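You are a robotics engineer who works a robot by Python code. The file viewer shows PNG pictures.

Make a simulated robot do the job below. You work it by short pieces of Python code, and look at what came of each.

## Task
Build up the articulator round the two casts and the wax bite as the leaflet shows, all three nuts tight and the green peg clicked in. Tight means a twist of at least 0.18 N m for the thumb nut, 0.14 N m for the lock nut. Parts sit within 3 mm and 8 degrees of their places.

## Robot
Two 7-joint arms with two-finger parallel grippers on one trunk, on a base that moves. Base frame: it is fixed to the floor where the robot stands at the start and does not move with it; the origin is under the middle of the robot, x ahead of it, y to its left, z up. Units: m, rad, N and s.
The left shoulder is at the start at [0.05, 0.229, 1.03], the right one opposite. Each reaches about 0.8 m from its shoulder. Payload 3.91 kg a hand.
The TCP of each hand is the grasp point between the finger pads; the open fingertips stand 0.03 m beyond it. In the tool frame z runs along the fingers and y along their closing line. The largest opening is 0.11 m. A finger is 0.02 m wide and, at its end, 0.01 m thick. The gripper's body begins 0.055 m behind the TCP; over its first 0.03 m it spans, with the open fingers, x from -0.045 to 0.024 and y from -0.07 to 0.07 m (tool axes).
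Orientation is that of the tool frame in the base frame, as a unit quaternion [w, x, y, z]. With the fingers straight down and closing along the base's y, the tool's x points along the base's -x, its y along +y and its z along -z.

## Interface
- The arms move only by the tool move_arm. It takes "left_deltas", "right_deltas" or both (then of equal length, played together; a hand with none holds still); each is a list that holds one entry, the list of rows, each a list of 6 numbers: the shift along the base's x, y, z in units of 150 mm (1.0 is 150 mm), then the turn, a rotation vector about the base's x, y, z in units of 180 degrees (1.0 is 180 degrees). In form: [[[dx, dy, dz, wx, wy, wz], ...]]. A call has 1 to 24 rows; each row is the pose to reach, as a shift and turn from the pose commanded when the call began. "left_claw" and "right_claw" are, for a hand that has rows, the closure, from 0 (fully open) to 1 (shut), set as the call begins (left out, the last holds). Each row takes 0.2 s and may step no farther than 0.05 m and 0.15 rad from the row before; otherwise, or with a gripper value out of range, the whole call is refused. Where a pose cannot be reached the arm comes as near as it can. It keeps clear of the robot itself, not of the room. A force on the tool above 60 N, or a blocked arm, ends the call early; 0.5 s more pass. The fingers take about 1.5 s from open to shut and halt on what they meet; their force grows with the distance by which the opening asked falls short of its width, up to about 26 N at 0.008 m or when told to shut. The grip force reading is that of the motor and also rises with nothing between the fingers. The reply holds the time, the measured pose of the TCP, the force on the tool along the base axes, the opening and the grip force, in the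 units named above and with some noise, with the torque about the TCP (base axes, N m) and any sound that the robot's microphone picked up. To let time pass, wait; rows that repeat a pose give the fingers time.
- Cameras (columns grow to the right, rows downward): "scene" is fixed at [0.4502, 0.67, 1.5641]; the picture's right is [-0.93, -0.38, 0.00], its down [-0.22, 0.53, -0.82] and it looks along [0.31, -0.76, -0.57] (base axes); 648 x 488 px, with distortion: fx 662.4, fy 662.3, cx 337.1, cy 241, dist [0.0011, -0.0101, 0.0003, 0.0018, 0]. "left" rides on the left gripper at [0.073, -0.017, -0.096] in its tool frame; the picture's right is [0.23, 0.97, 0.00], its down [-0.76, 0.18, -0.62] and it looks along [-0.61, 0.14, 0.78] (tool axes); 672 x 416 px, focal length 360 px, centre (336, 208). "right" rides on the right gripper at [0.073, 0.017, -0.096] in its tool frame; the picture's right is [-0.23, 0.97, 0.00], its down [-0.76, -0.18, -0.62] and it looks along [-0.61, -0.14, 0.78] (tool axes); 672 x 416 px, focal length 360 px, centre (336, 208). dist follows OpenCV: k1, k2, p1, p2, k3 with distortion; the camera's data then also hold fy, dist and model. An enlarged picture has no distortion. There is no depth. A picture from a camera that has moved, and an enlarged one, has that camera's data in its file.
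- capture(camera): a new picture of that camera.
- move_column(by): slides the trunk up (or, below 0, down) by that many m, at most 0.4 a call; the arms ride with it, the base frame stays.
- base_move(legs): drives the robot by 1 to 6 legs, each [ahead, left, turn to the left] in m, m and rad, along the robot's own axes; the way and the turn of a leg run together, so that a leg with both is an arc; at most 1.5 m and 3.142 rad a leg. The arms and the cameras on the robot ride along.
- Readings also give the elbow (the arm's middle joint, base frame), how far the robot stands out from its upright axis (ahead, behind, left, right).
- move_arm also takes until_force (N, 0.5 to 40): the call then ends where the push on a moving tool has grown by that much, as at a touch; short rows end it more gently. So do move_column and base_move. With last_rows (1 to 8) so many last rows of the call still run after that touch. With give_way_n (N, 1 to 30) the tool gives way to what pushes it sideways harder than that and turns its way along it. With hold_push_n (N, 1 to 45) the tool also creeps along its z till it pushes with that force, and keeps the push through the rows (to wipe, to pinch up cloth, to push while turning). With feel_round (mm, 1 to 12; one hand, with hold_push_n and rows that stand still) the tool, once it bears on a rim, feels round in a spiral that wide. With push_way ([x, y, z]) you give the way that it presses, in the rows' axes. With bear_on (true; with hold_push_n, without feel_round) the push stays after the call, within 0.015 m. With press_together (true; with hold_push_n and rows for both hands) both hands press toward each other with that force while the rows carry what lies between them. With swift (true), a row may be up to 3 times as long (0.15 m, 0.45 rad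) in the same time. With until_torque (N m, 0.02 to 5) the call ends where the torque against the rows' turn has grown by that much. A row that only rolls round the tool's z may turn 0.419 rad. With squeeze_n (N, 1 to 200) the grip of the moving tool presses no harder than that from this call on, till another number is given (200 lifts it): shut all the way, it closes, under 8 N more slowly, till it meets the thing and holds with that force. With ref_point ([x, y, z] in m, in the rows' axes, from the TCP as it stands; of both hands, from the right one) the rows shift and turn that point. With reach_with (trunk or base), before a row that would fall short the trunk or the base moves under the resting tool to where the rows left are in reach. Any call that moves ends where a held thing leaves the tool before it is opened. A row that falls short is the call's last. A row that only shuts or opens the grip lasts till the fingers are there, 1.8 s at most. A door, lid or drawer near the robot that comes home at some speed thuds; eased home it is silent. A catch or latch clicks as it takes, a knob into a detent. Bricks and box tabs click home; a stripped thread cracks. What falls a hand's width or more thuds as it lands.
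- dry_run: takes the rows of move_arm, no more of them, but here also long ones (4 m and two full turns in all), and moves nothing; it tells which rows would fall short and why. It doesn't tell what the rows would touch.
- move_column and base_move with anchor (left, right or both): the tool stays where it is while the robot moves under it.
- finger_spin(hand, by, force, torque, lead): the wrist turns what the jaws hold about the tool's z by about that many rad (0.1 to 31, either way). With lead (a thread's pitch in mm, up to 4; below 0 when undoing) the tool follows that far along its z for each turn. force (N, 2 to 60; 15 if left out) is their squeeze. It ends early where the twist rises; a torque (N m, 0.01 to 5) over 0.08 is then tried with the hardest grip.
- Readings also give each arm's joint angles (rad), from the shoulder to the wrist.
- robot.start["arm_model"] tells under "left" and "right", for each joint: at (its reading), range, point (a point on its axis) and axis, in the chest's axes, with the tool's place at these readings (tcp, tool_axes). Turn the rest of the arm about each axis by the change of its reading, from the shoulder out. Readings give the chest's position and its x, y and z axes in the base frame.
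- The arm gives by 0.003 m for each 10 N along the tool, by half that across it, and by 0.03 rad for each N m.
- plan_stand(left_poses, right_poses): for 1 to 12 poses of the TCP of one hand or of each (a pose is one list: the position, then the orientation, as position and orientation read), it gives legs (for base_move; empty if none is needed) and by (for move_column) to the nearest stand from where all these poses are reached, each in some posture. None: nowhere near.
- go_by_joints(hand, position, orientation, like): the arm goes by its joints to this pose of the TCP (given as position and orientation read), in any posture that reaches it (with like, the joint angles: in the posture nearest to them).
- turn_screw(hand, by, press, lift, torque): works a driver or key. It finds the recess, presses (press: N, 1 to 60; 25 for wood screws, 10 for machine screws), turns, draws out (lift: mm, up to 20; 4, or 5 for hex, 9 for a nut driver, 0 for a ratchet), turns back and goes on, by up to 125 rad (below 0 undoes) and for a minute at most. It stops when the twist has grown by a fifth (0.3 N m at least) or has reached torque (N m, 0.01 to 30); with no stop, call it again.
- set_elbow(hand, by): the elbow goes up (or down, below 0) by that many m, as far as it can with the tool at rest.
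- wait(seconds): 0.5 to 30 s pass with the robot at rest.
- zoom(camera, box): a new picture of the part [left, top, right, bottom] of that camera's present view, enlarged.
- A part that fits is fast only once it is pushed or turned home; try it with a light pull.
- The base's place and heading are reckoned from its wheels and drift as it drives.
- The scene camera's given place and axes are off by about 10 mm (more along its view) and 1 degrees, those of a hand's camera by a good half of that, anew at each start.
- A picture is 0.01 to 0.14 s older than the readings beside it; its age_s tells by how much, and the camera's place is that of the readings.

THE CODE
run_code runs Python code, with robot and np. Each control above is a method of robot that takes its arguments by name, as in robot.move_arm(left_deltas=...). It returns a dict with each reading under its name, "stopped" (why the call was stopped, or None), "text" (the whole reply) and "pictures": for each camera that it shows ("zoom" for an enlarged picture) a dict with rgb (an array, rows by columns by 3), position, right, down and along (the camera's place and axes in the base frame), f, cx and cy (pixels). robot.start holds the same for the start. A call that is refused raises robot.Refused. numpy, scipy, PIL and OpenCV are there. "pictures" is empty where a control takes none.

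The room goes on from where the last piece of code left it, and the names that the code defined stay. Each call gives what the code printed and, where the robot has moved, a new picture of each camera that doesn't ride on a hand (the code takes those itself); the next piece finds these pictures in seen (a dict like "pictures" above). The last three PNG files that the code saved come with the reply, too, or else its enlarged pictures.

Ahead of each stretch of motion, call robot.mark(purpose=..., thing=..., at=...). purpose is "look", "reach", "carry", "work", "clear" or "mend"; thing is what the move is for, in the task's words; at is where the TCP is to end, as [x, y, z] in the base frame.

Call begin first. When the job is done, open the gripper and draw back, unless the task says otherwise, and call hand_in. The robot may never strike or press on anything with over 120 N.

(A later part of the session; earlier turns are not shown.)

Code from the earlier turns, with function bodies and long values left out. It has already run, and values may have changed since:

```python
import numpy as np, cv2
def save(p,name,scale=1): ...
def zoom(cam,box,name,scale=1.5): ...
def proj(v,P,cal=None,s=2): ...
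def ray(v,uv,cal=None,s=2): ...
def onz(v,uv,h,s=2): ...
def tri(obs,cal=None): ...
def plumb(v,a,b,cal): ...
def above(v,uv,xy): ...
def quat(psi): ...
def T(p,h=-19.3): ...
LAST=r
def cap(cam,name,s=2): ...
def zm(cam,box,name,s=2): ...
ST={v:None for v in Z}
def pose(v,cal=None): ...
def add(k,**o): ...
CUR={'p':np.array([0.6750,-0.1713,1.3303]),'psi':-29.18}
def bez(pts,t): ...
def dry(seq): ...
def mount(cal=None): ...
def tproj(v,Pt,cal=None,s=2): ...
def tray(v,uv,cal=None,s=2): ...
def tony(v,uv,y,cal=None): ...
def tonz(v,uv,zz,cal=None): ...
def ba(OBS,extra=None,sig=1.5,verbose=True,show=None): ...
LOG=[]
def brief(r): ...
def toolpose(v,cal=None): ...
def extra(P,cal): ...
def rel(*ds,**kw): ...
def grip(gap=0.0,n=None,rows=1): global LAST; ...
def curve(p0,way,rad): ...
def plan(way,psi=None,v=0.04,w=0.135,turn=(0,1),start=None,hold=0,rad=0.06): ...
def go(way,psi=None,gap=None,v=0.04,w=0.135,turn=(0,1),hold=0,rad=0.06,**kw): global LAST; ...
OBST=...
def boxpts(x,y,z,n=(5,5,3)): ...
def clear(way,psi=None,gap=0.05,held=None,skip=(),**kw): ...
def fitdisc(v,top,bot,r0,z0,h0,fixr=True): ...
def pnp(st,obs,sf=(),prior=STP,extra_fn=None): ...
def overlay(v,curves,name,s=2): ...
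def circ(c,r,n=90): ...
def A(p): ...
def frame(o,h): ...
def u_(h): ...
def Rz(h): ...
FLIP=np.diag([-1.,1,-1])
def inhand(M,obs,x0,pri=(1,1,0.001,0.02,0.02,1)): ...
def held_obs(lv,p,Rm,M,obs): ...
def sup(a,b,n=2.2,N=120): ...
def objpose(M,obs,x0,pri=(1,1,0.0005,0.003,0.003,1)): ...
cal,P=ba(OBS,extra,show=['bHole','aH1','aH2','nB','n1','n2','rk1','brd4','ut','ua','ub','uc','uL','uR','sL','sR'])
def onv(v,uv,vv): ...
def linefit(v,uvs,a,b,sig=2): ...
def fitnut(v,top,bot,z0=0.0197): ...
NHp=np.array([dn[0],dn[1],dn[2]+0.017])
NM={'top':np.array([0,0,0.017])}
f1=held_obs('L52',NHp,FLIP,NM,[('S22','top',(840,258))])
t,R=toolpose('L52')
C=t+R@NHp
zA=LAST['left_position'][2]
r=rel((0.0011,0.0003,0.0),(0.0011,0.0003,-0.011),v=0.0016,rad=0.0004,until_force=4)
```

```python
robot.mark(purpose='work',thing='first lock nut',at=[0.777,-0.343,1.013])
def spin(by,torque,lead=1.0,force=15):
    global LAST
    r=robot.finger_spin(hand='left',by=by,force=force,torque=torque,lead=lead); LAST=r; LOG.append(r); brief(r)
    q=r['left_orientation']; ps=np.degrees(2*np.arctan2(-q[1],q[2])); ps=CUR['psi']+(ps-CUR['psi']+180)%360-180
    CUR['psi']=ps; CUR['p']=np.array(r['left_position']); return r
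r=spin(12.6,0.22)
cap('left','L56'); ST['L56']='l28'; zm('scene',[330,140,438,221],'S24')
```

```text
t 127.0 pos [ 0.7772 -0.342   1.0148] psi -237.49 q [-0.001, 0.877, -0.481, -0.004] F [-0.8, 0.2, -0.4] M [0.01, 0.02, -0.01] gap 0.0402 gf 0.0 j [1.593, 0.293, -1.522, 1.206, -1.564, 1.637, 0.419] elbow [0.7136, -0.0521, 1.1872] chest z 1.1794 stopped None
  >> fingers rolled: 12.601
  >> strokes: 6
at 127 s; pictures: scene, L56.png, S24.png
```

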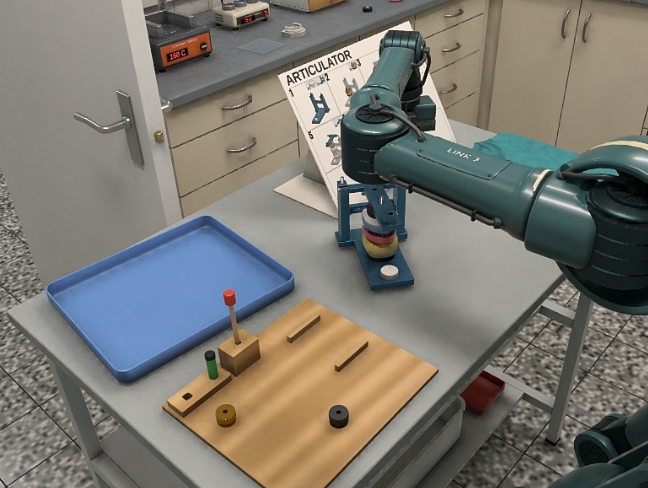

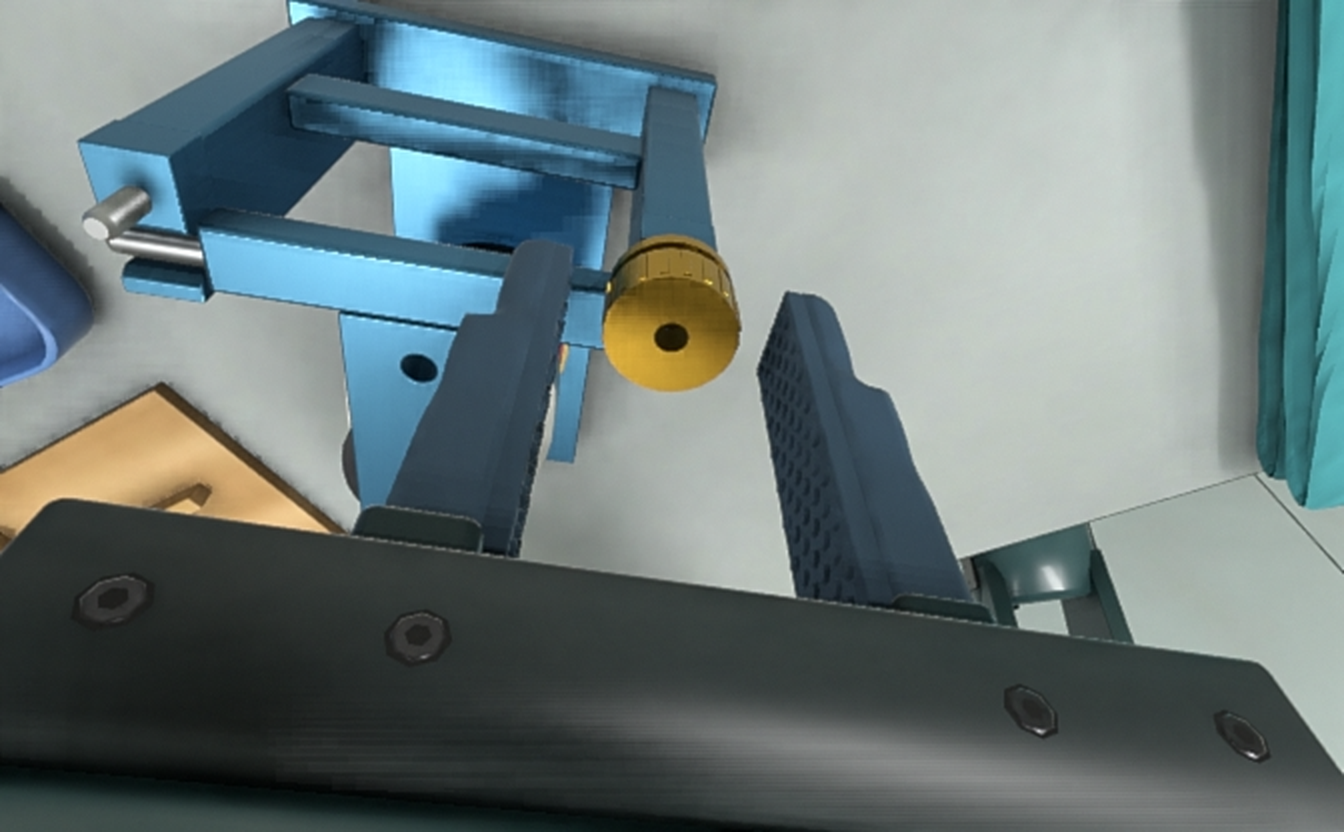

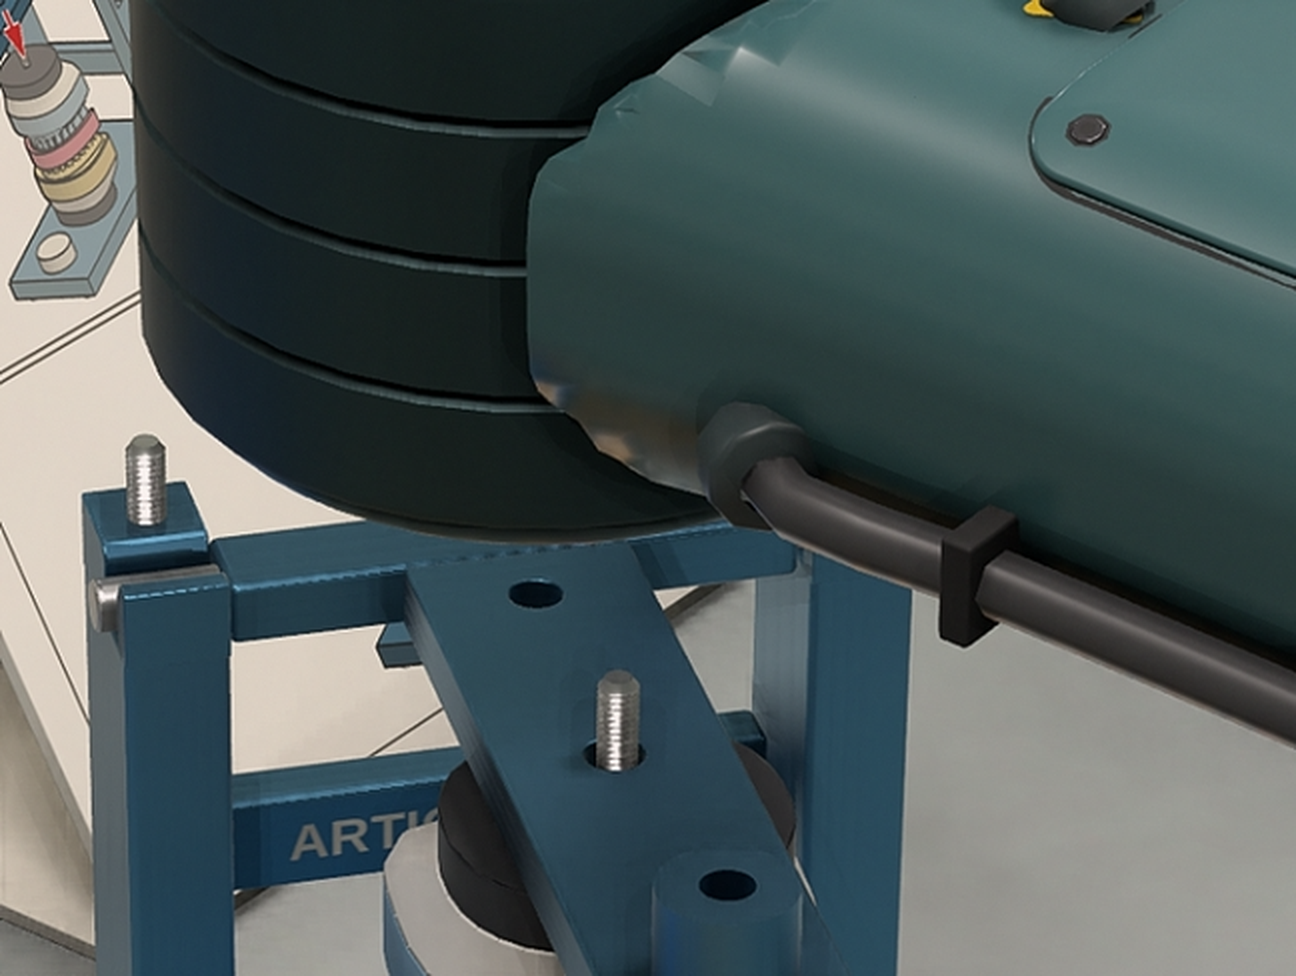

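```python
zm('left',[266,100,406,210],'L57'); ST['L57']='l28'
pnp('l28',[('L56','sL',(95,228)),('L56','brd2',(156,391)),('L56','H1',(419,367)),('L56','pLo',(78,142)),('L56','pLi',(168,155)),('L56','bFR',(574,462))])
t,R=toolpose('L56'); print(t,R[:,2]); print('nut top now',above('L56',(671,337),P['sR']))
pnp('l27',[('L54','sL',(99,210)),('L54','brd2',(141,379)),('L54','H1',(416,360)),('L54','pLo',(86,124)),('L54','pLi',(178,141)),('L54','UT',(405,528))])
print('nut top before',above('L54',(669,342),P['sR']),toolpose('L54')[0],'post top',P['pRo'][2])
```

```text
l28 [-0.0012 -0.0001  0.0002  0.0009  0.0007 -0.0012] res [ 0.7  0.9 -0.9 -0.4 -0.1  0.1 -0.9 -2.3  1.2  1.3 -0.5  1.2]
[ 0.7754 -0.342   1.0151] [-0.0075  0.0065 -1.    ]
nut top now [ 0.7758 -0.3424  0.996 ]
l27 [ 0.0001 -0.      0.001  -0.0002  0.0005 -0.0003] res [ 2.   0.8  0.7 -0.7  0.1 -0.9 -1.  -2.  -0.9  0.8 -0.8  2.2]
nut top before [ 0.7757 -0.3425  0.9984] [ 0.7759 -0.3432  1.0179] post top 0.9762781420955206
at 127 s; pictures: L57.png
```

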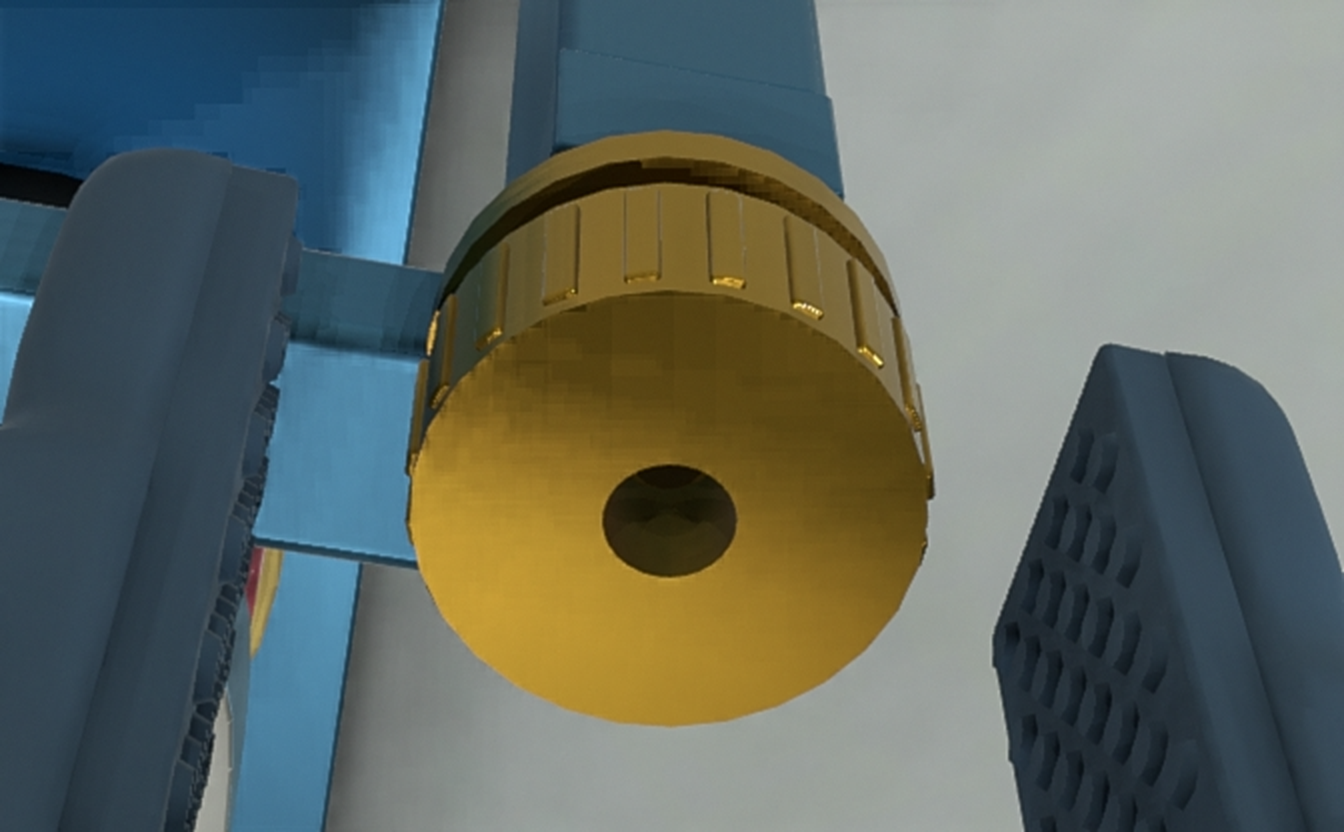

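```python
r=spin(25,0.22)
cap('left','L58'); ST['L58']='l29'; zm('left',[266,100,406,210],'L59'); ST['L59']='l29'; zm('scene',[330,140,438,221],'S25')
```

```text
t 181.2 pos [ 0.7767 -0.3419  1.0125] psi -213.61 q [0.001, 0.957, -0.289, 0.001] F [-0.8, -1.1, 0.1] M [0.02, 0.0, -0.06] gap 0.0394 gf 0.1 j [1.555, 0.295, -1.466, 1.216, -1.621, 1.66, 0.841] elbow [0.7143, -0.0489, 1.1782] chest z 1.1794 stopped the twist at the wrist rose to the torque asked for
  >> fingers rolled: 13.125
  >> strokes: 7
  >> stopped: the twist at the wrist rose to the torque asked for
at 181 s; pictures: scene, L58.png, L59.png, S25.png
```

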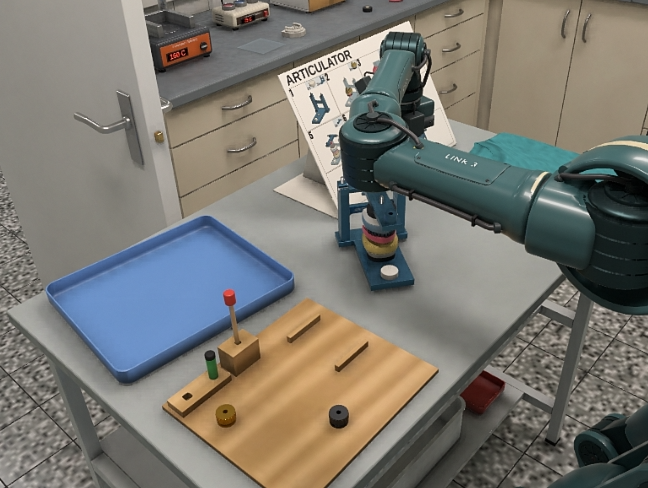

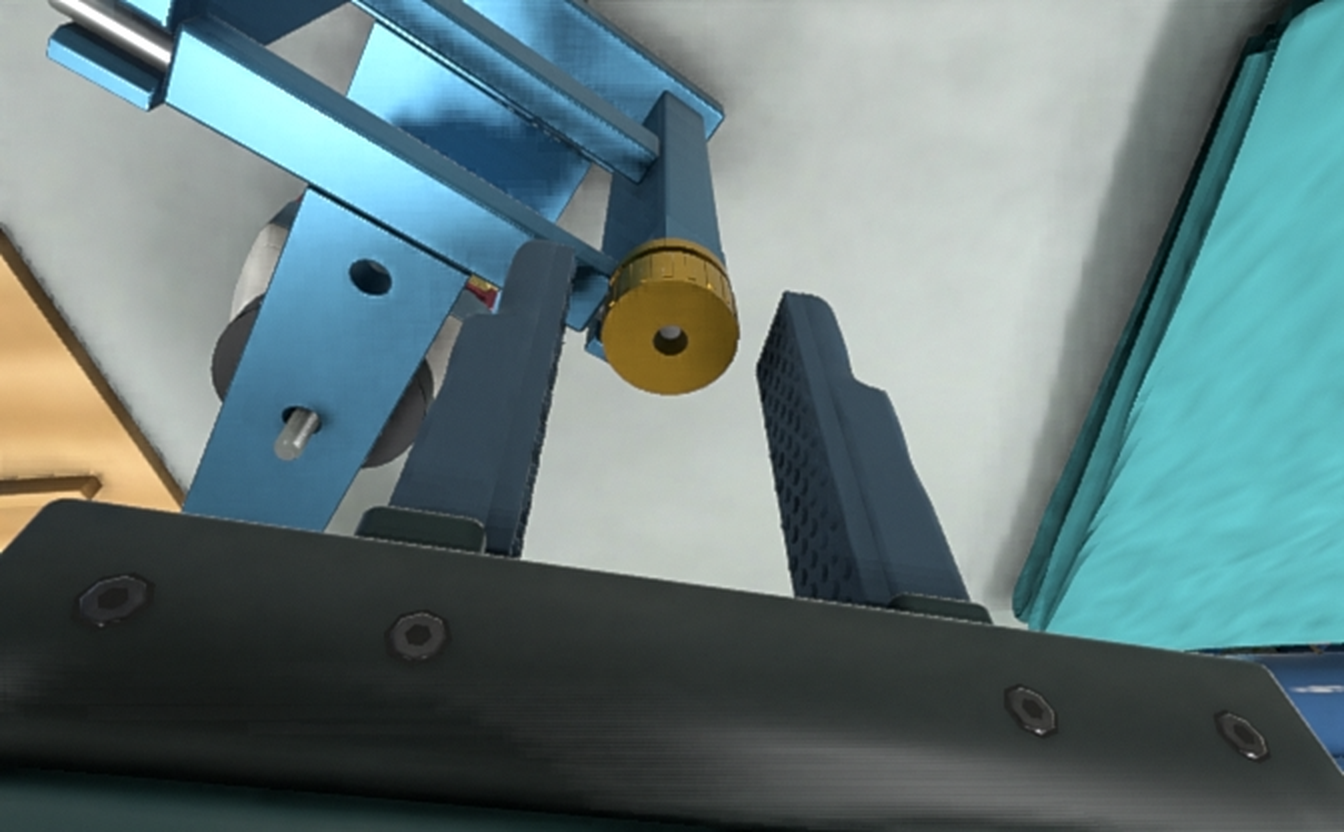

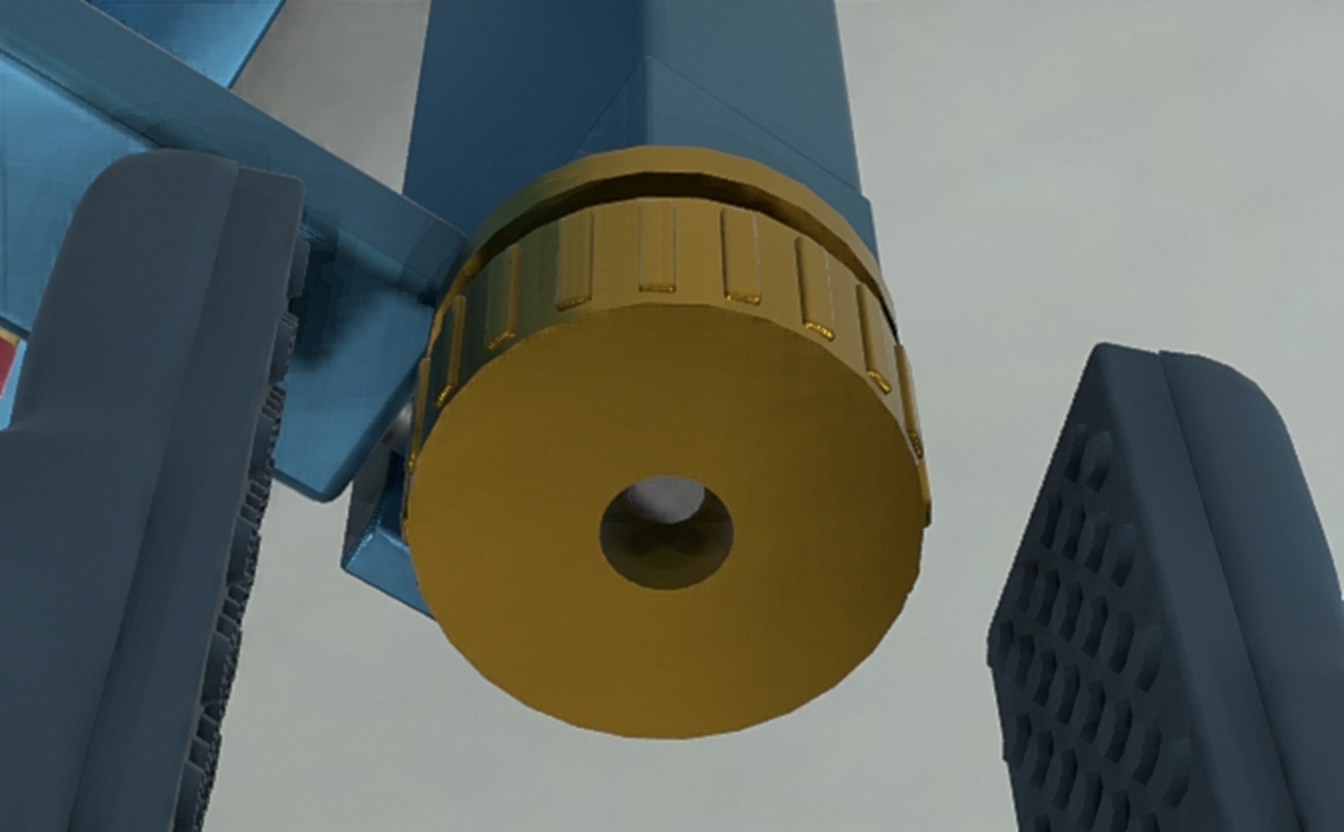

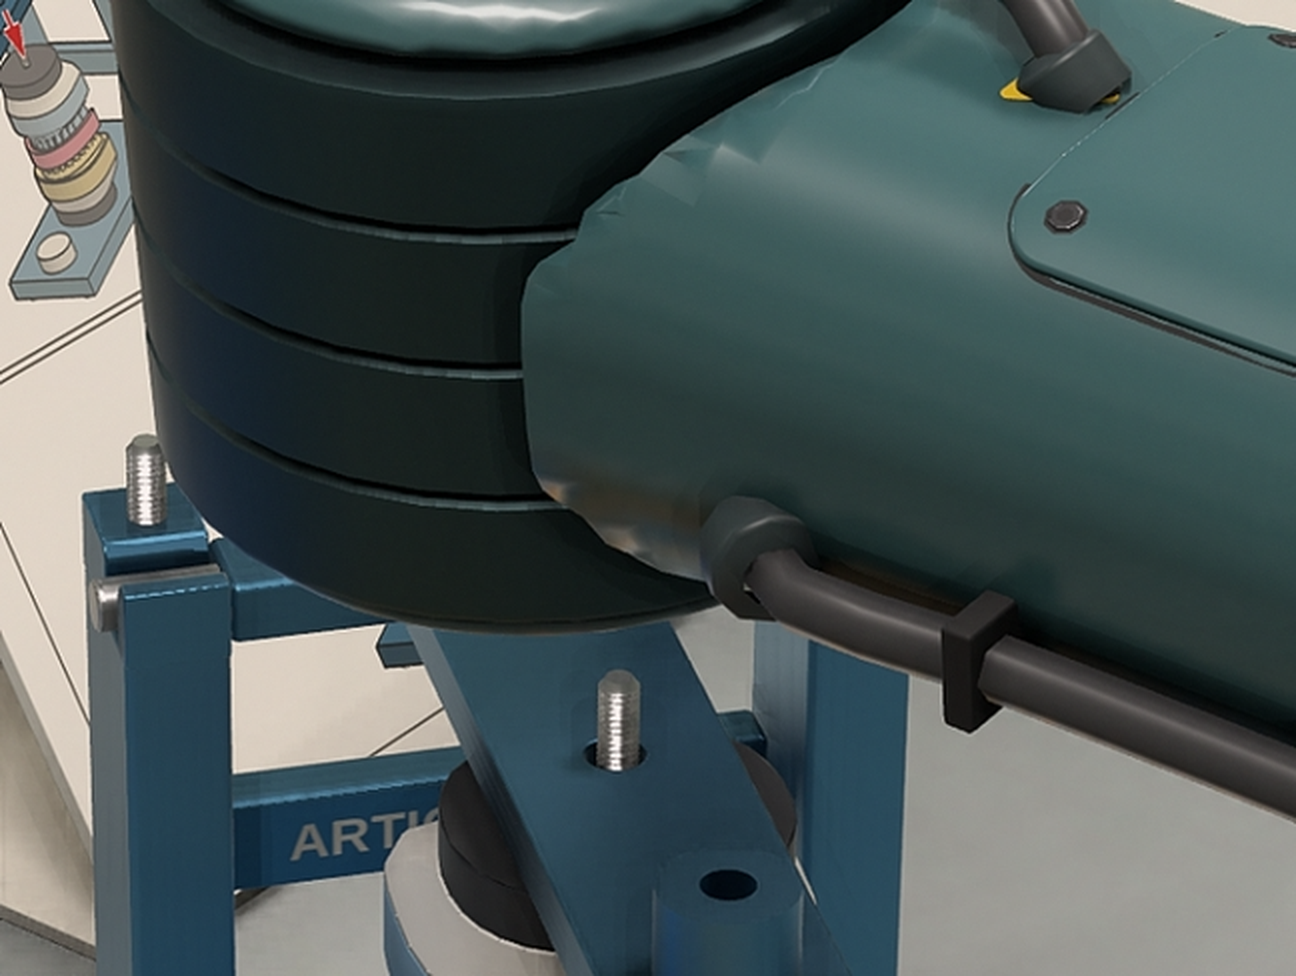

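```python
pnp('l29',[('L58','H1',(370,277)),('L58','UT',(286,450)),('L58','bJR',(591,163))])
t,R=toolpose('L58'); print(t,R[:,2]); nt=above('L59',(667,533),P['sR']); print('nut top',nt,'stud top',above('L59',(666,487),P['sR']))
OBST['postR']=(0.7755,-0.3415,.016,.994)
G=P['n2']; c=CUR['p']
way=[(c[0],c[1],1.065),(0.80,-0.05,1.06),(G[0]-0.004,G[1]-0.012,1.02),(G[0]+0.0008,G[1]-0.0003,0.94)]
kw=dict(rad=[(0.025,0.06),(0.1,0.1),(0.08,0.05)],v=0.045)
print(CUR); m=clear(way,None,gap=0.044,skip=('postR',),**kw)
m2=clear([(G[0],G[1],1.1),(G[0],G[1],0.894)],None,gap=0.044,rad=0.001,skip=('postR','postL','stud','boss','stack'))
```

```text
l29 [-0.0006 -0.0002  0.0016  0.001   0.0014 -0.0001] res [ 1.6 -1.8 -1.6  2.4  0.1  0.5]
[ 0.7756 -0.3426  1.0138] [ 0.0006  0.001  -1.    ]
nut top [ 0.7758 -0.3425  0.9949] stud top [ 0.7758 -0.3425  0.9906]
{'p': array([ 0.7767, -0.3419,  1.0125]), 'psi': np.float64(146.39290396122038)}
15 rows; near: {}
20 rows; near: {}
at 181 s; pictures: none, as the robot has not moved
```

```python
robot.mark(purpose='reach',thing='second lock nut',at=[G[0],G[1],0.894])
go(way,None,gap=0.044,**kw)
cap('left','L60'); ST['L60']='l30'; zm('left',[266,60,406,150],'L61'); ST['L61']='l30'; zm('scene',[322,160,430,241],'S26')
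```

```text
15 rows; cmd [0.8417 0.1733 0.94  ] 146.39290396122038
t 184.6 pos [0.8413 0.1741 0.9397] psi -213.61 q [0.0, 0.957, -0.289, 0.001] F [-1.3, 0.6, 0.3] M [0.0, 0.04, 0.0] gap 0.0438 gf 0.0 j [1.279, 1.607, -1.445, 1.613, -1.567, 1.403, -0.072] elbow [0.5735, 0.3072, 1.1812] chest z 1.1794 stopped None
  >> left joints allow a turn about the tool's z of: [2.793, -2.967]
at 185 s; pictures: scene, L60.png, L61.png, S26.png
```

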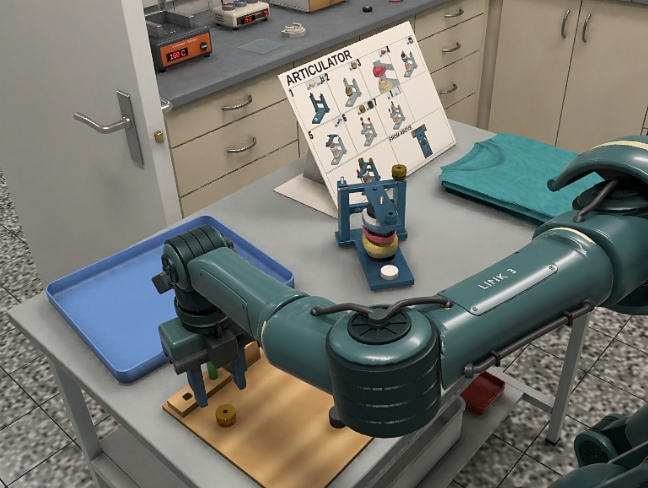

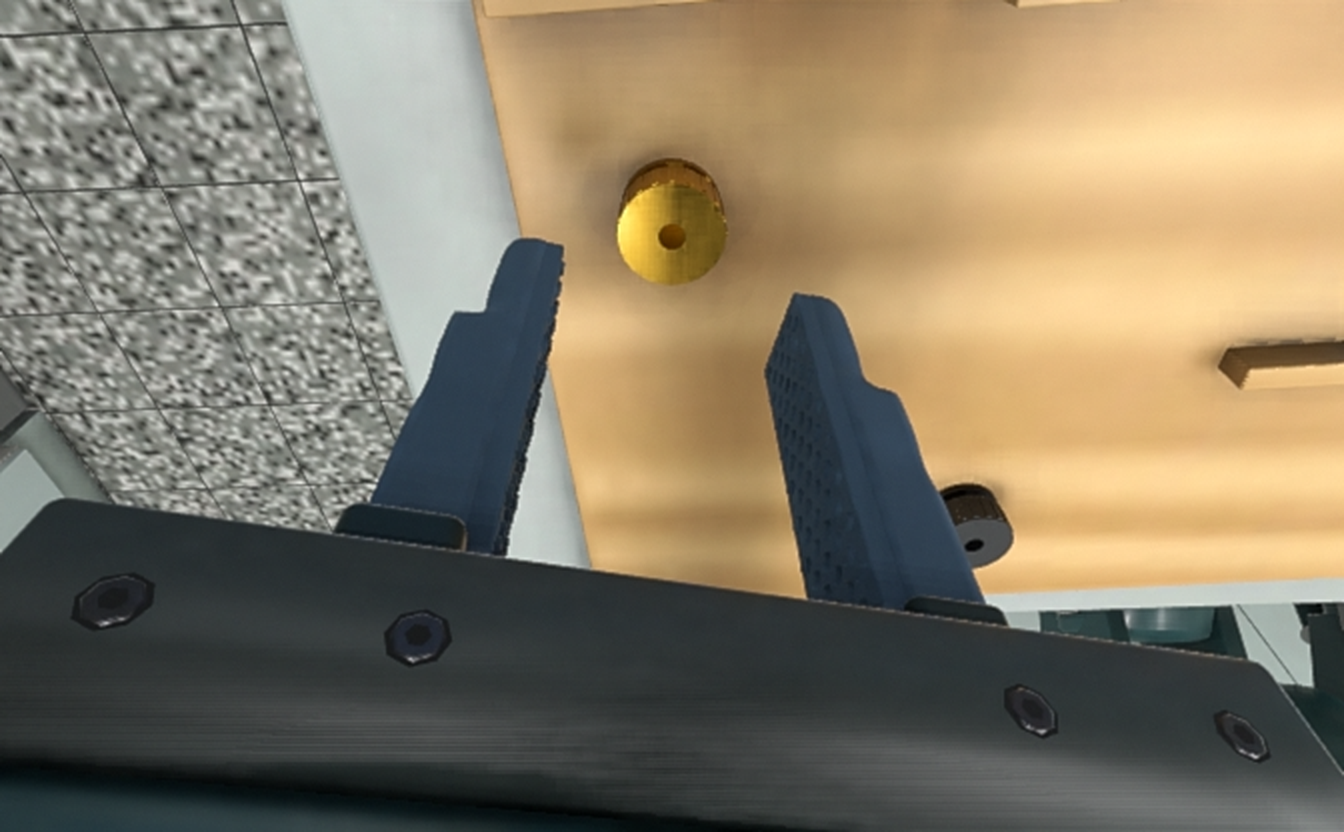

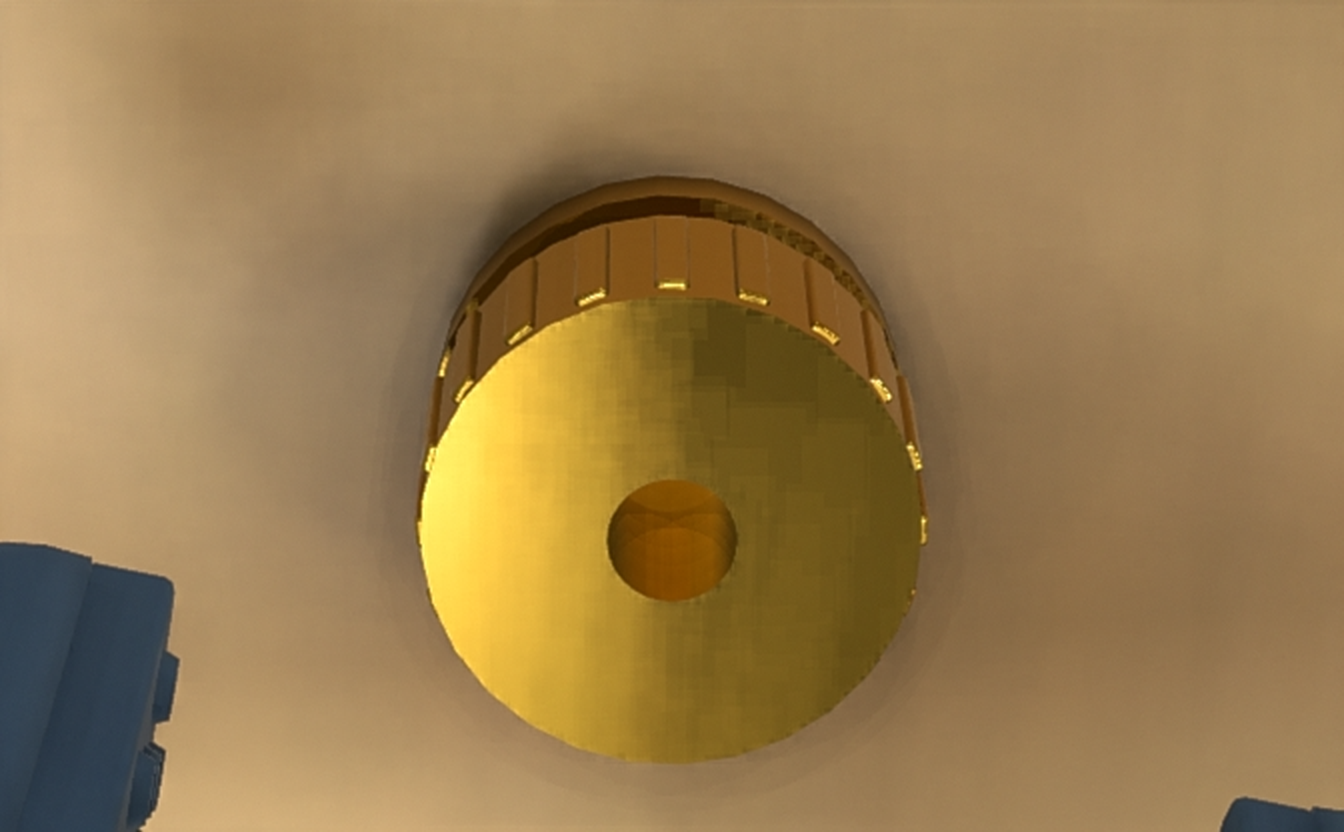

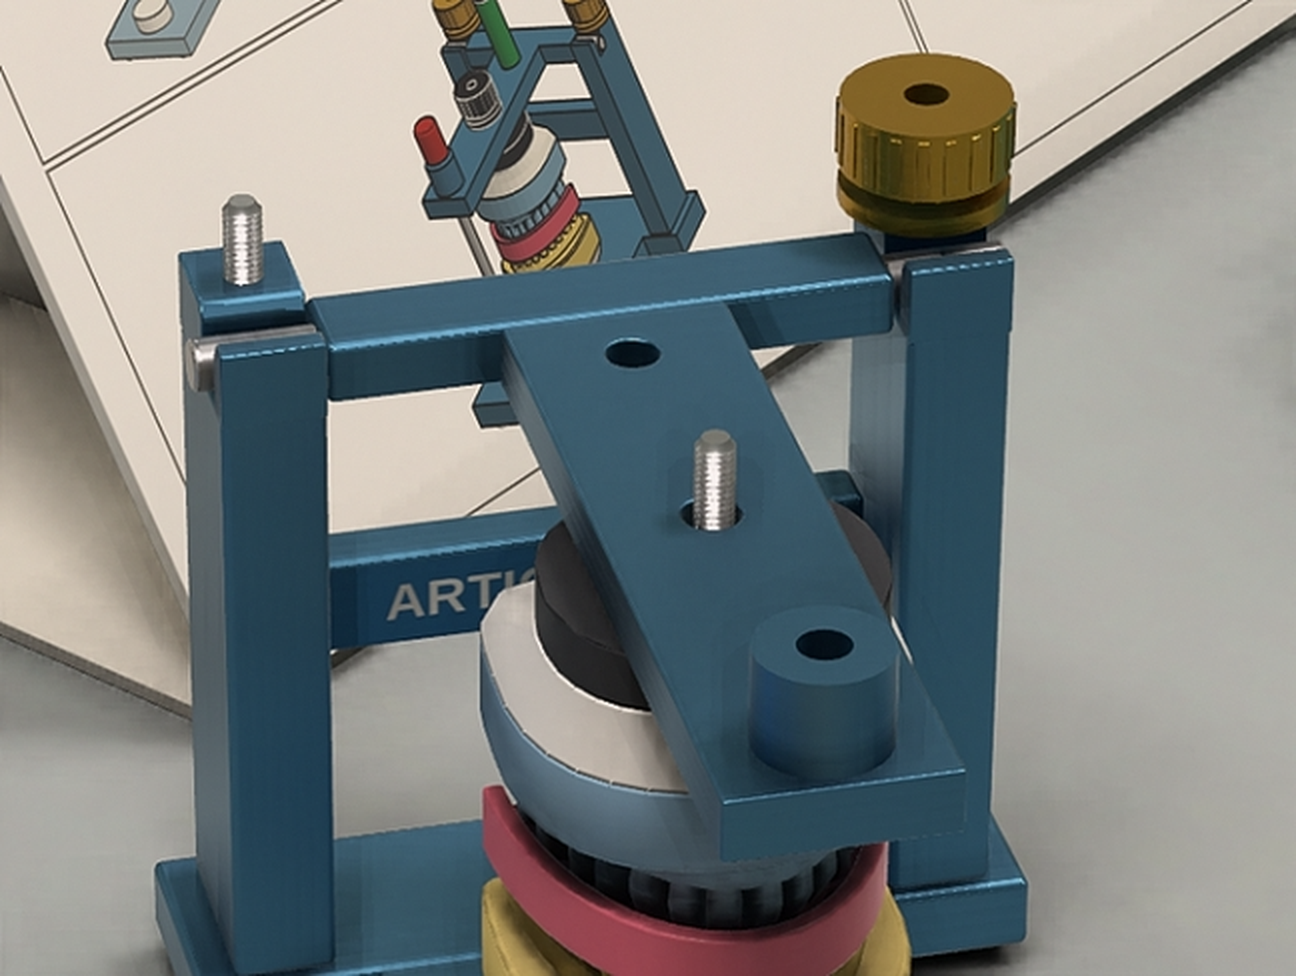

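```python
print('nut1 top',above('S26',(926,94),P['sR']))
pnp('l30',[('L61','n2',(672,540)),('L60','nB',(974,545)),('L60','rk1',(485,16))])
t,R=toolpose('L61'); d_=P['n2']-t; print('tool',t,R[:,2],'nut-tool',d_)
dz=0.8946-t[2]
r=rel((d_[0]*0.6,d_[1]*0.6,-0.012),(d_[0]*0.6,d_[1]*0.6,dz),v=0.02,rad=0.005)
if not r['stopped'] and abs(r['left_wrist_force'][2])<4: r=grip(0,200)
cap('left','L62'); ST['L62']='l31'; zm('left',[266,110,406,210],'L63'); ST['L63']='l31'
```

```text
nut1 top [ 0.7756 -0.3425  0.9938]
l30 [-0.0006  0.0003 -0.0002  0.      0.0009  0.0009] res [-0.2 -1.   0.6  0.9  0.1  2. ]
tool [0.841  0.1743 0.9397] [ 0.002  -0.0019 -1.    ] nut-tool [-0.0001 -0.0006 -0.0647]
4 rows; cmd [0.8417 0.173  0.8949] 146.39290396122038
t 185.8 pos [0.8425 0.1744 0.8958] psi -213.61 q [0.001, 0.957, -0.289, 0.001] F [-0.1, 0.4, 0.5] M [-0.01, 0.01, -0.03] gap 0.0438 gf 0.1 j [1.201, 1.573, -1.501, 1.58, -1.573, 1.271, -0.07] elbow [0.5842, 0.2964, 1.1743] chest z 1.1794 stopped None
  >> left joints allow a turn about the tool's z of: [2.793, -2.967]
t 186.5 pos [0.8426 0.1744 0.8957] psi -213.61 q [0.0, 0.957, -0.289, 0.001] F [-0.1, 0.6, -0.6] M [0.0, 0.02, 0.0] gap 0.0235 gf 26.1 j [1.201, 1.573, -1.501, 1.578, -1.573, 1.271, -0.07] elbow [0.5842, 0.2964, 1.1743] chest z 1.1794 stopped None
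  >> left joints allow a turn about the tool's z of: [2.793, -2.967]
at 187 s; pictures: scene, L62.png, L63.png
```

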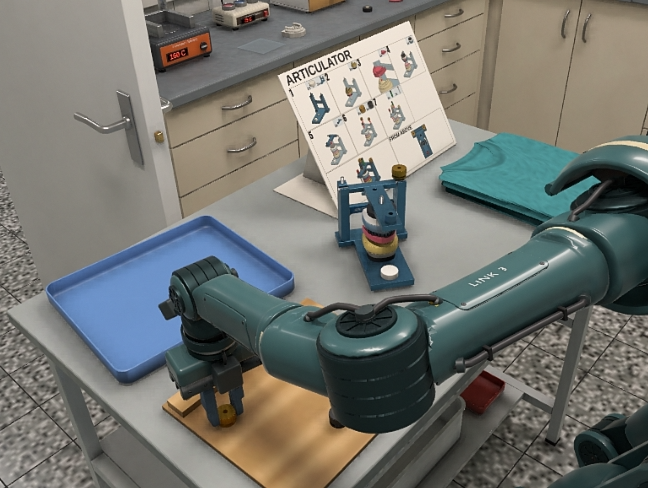

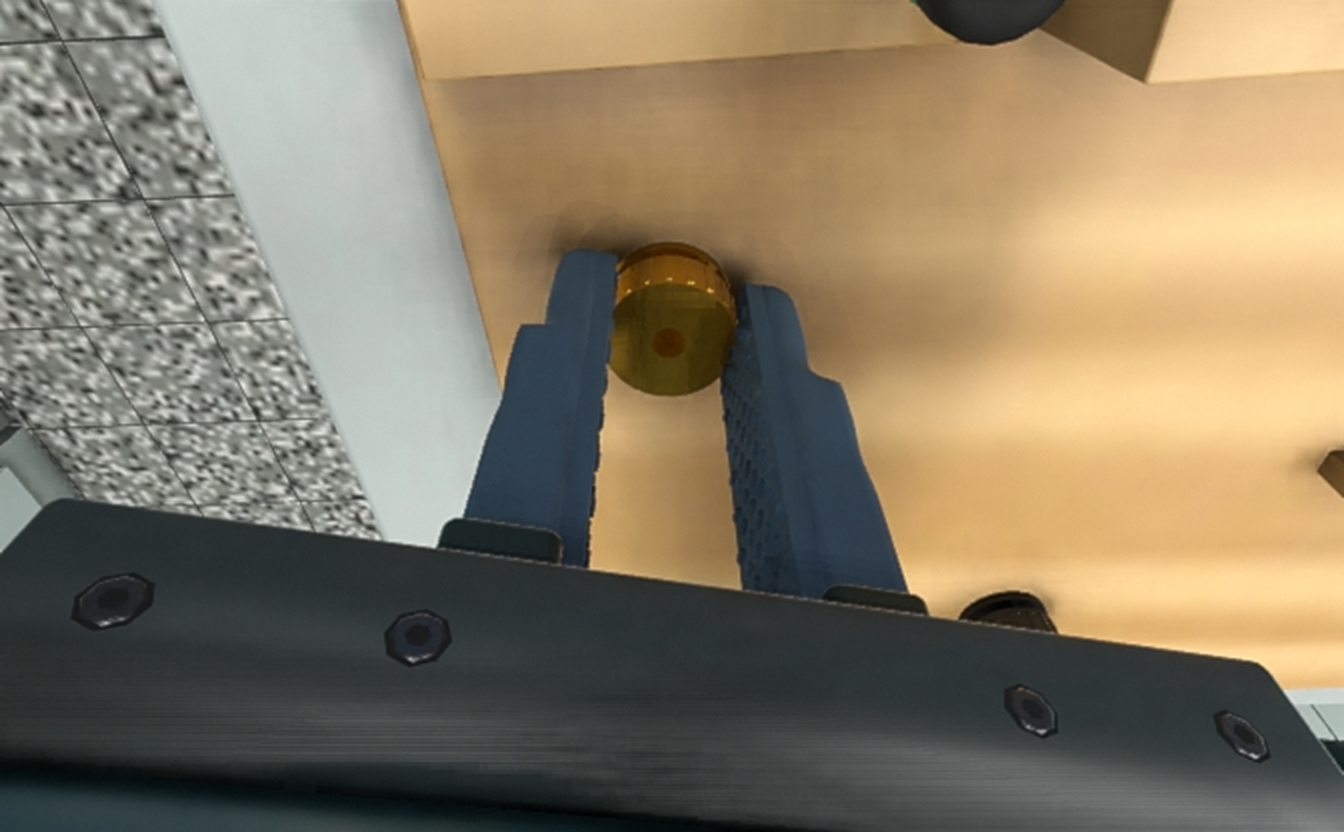

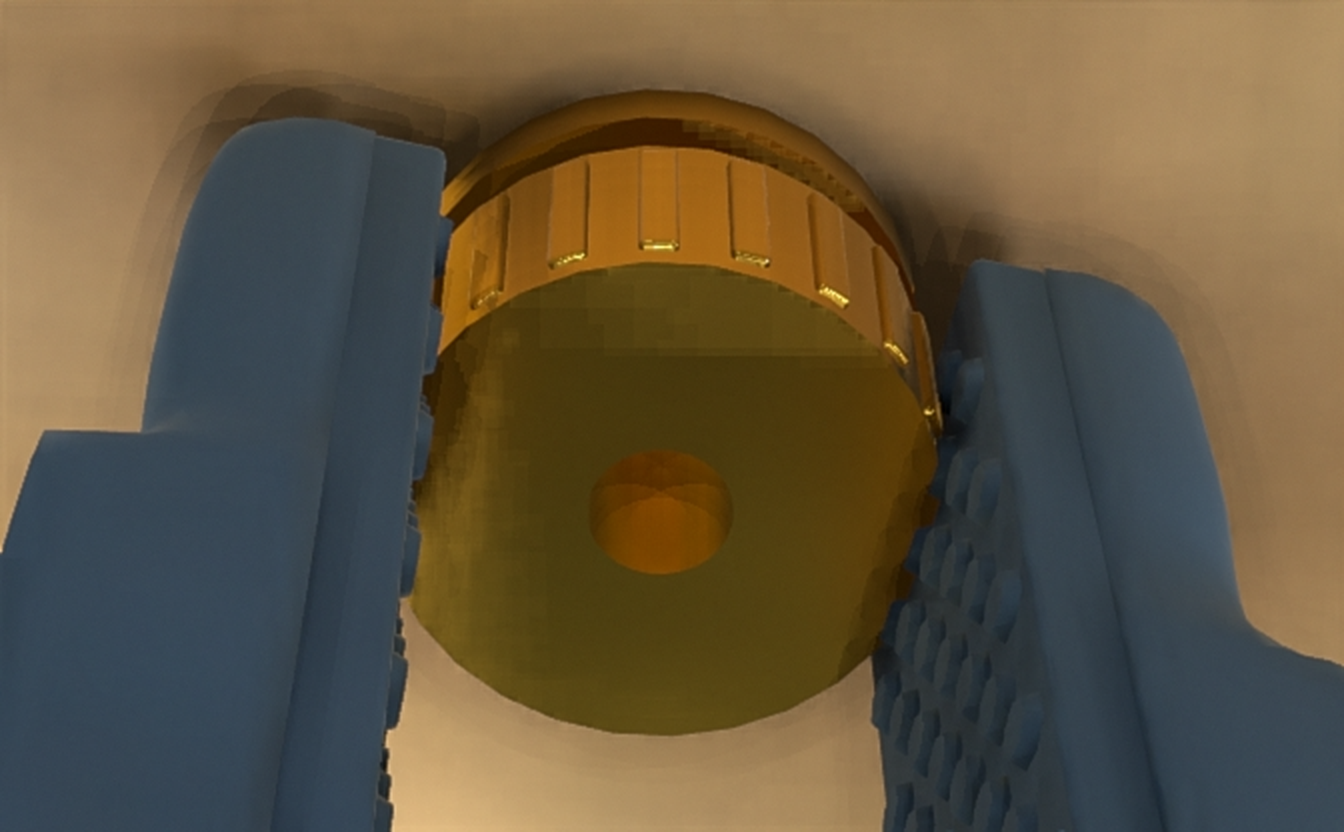

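```python
dn=fitnut('L63',[(660,263),(660,735),(412,605),(520,300),(800,295),(868,662),(470,672)],[(660,89),(500,145),(820,146)],z0=0.0203)
print(tonz('L63',(661,512),dn[2]))
NHp=np.array([dn[0],dn[1],dn[2]+0.017])
S=P['sL']; psi=CUR['psi']
T_=S-Rz(psi)@FLIP@NHp+np.array([0.0006,-0.0003,0.0006]); print(T_)
c=CUR['p']; way=[(c[0]-0.003,c[1],1.06),(T_[0],T_[1]+0.002,1.065),(T_[0],T_[1],T_[2]+0.012)]
kw=dict(rad=[(0.08,0.09),(0.07,0.02)],v=0.042)
m=clear(way,None,gap=0.026,held=(0.013,0.037),**kw)
if m>0.008:
    robot.mark(purpose='carry',thing='second lock nut',at=[float(x) for x in T_])
    r=go(way,None,**kw)
    cap('left','L64'); ST['L64']='l32'; zm('left',[266,60,486,210],'L65'); ST['L65']='l32'; zm('scene',[310,140,418,221],'S27')
```

```text
fit [-0.0015  0.0001  0.0203  0.0129  0.017 ] [ 0.9 -0.6 -0.  -0.6 -0.2  0.8  0.2  1.9 -0.7 -1.9 -0.2  0.  -0. ]
[-0.0014 -0.      0.0203]
[ 0.8632 -0.2843  1.0275]
16 rows; near: {('held', 'postL'): 0.014, ('fing', 'postL'): 0.021}
16 rows; cmd [ 0.8632 -0.2843  1.0395] 146.39290396122038
t 190.1 pos [ 0.8649 -0.2863  1.0393] psi -213.50 q [0.0, 0.957, -0.288, 0.001] F [0.5, 1.0, -1.1] M [-0.02, 0.01, 0.01] gap 0.0233 gf 26.1 j [1.585, 0.379, -1.41, 1.009, -1.649, 1.717, 0.55] elbow [0.7219, -0.0234, 1.1856] chest z 1.1795 stopped None
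  >> left joints allow a turn about the tool's z of: [3.491, -2.443]
at 190 s; pictures: scene, L64.png, L65.png, S27.png
```

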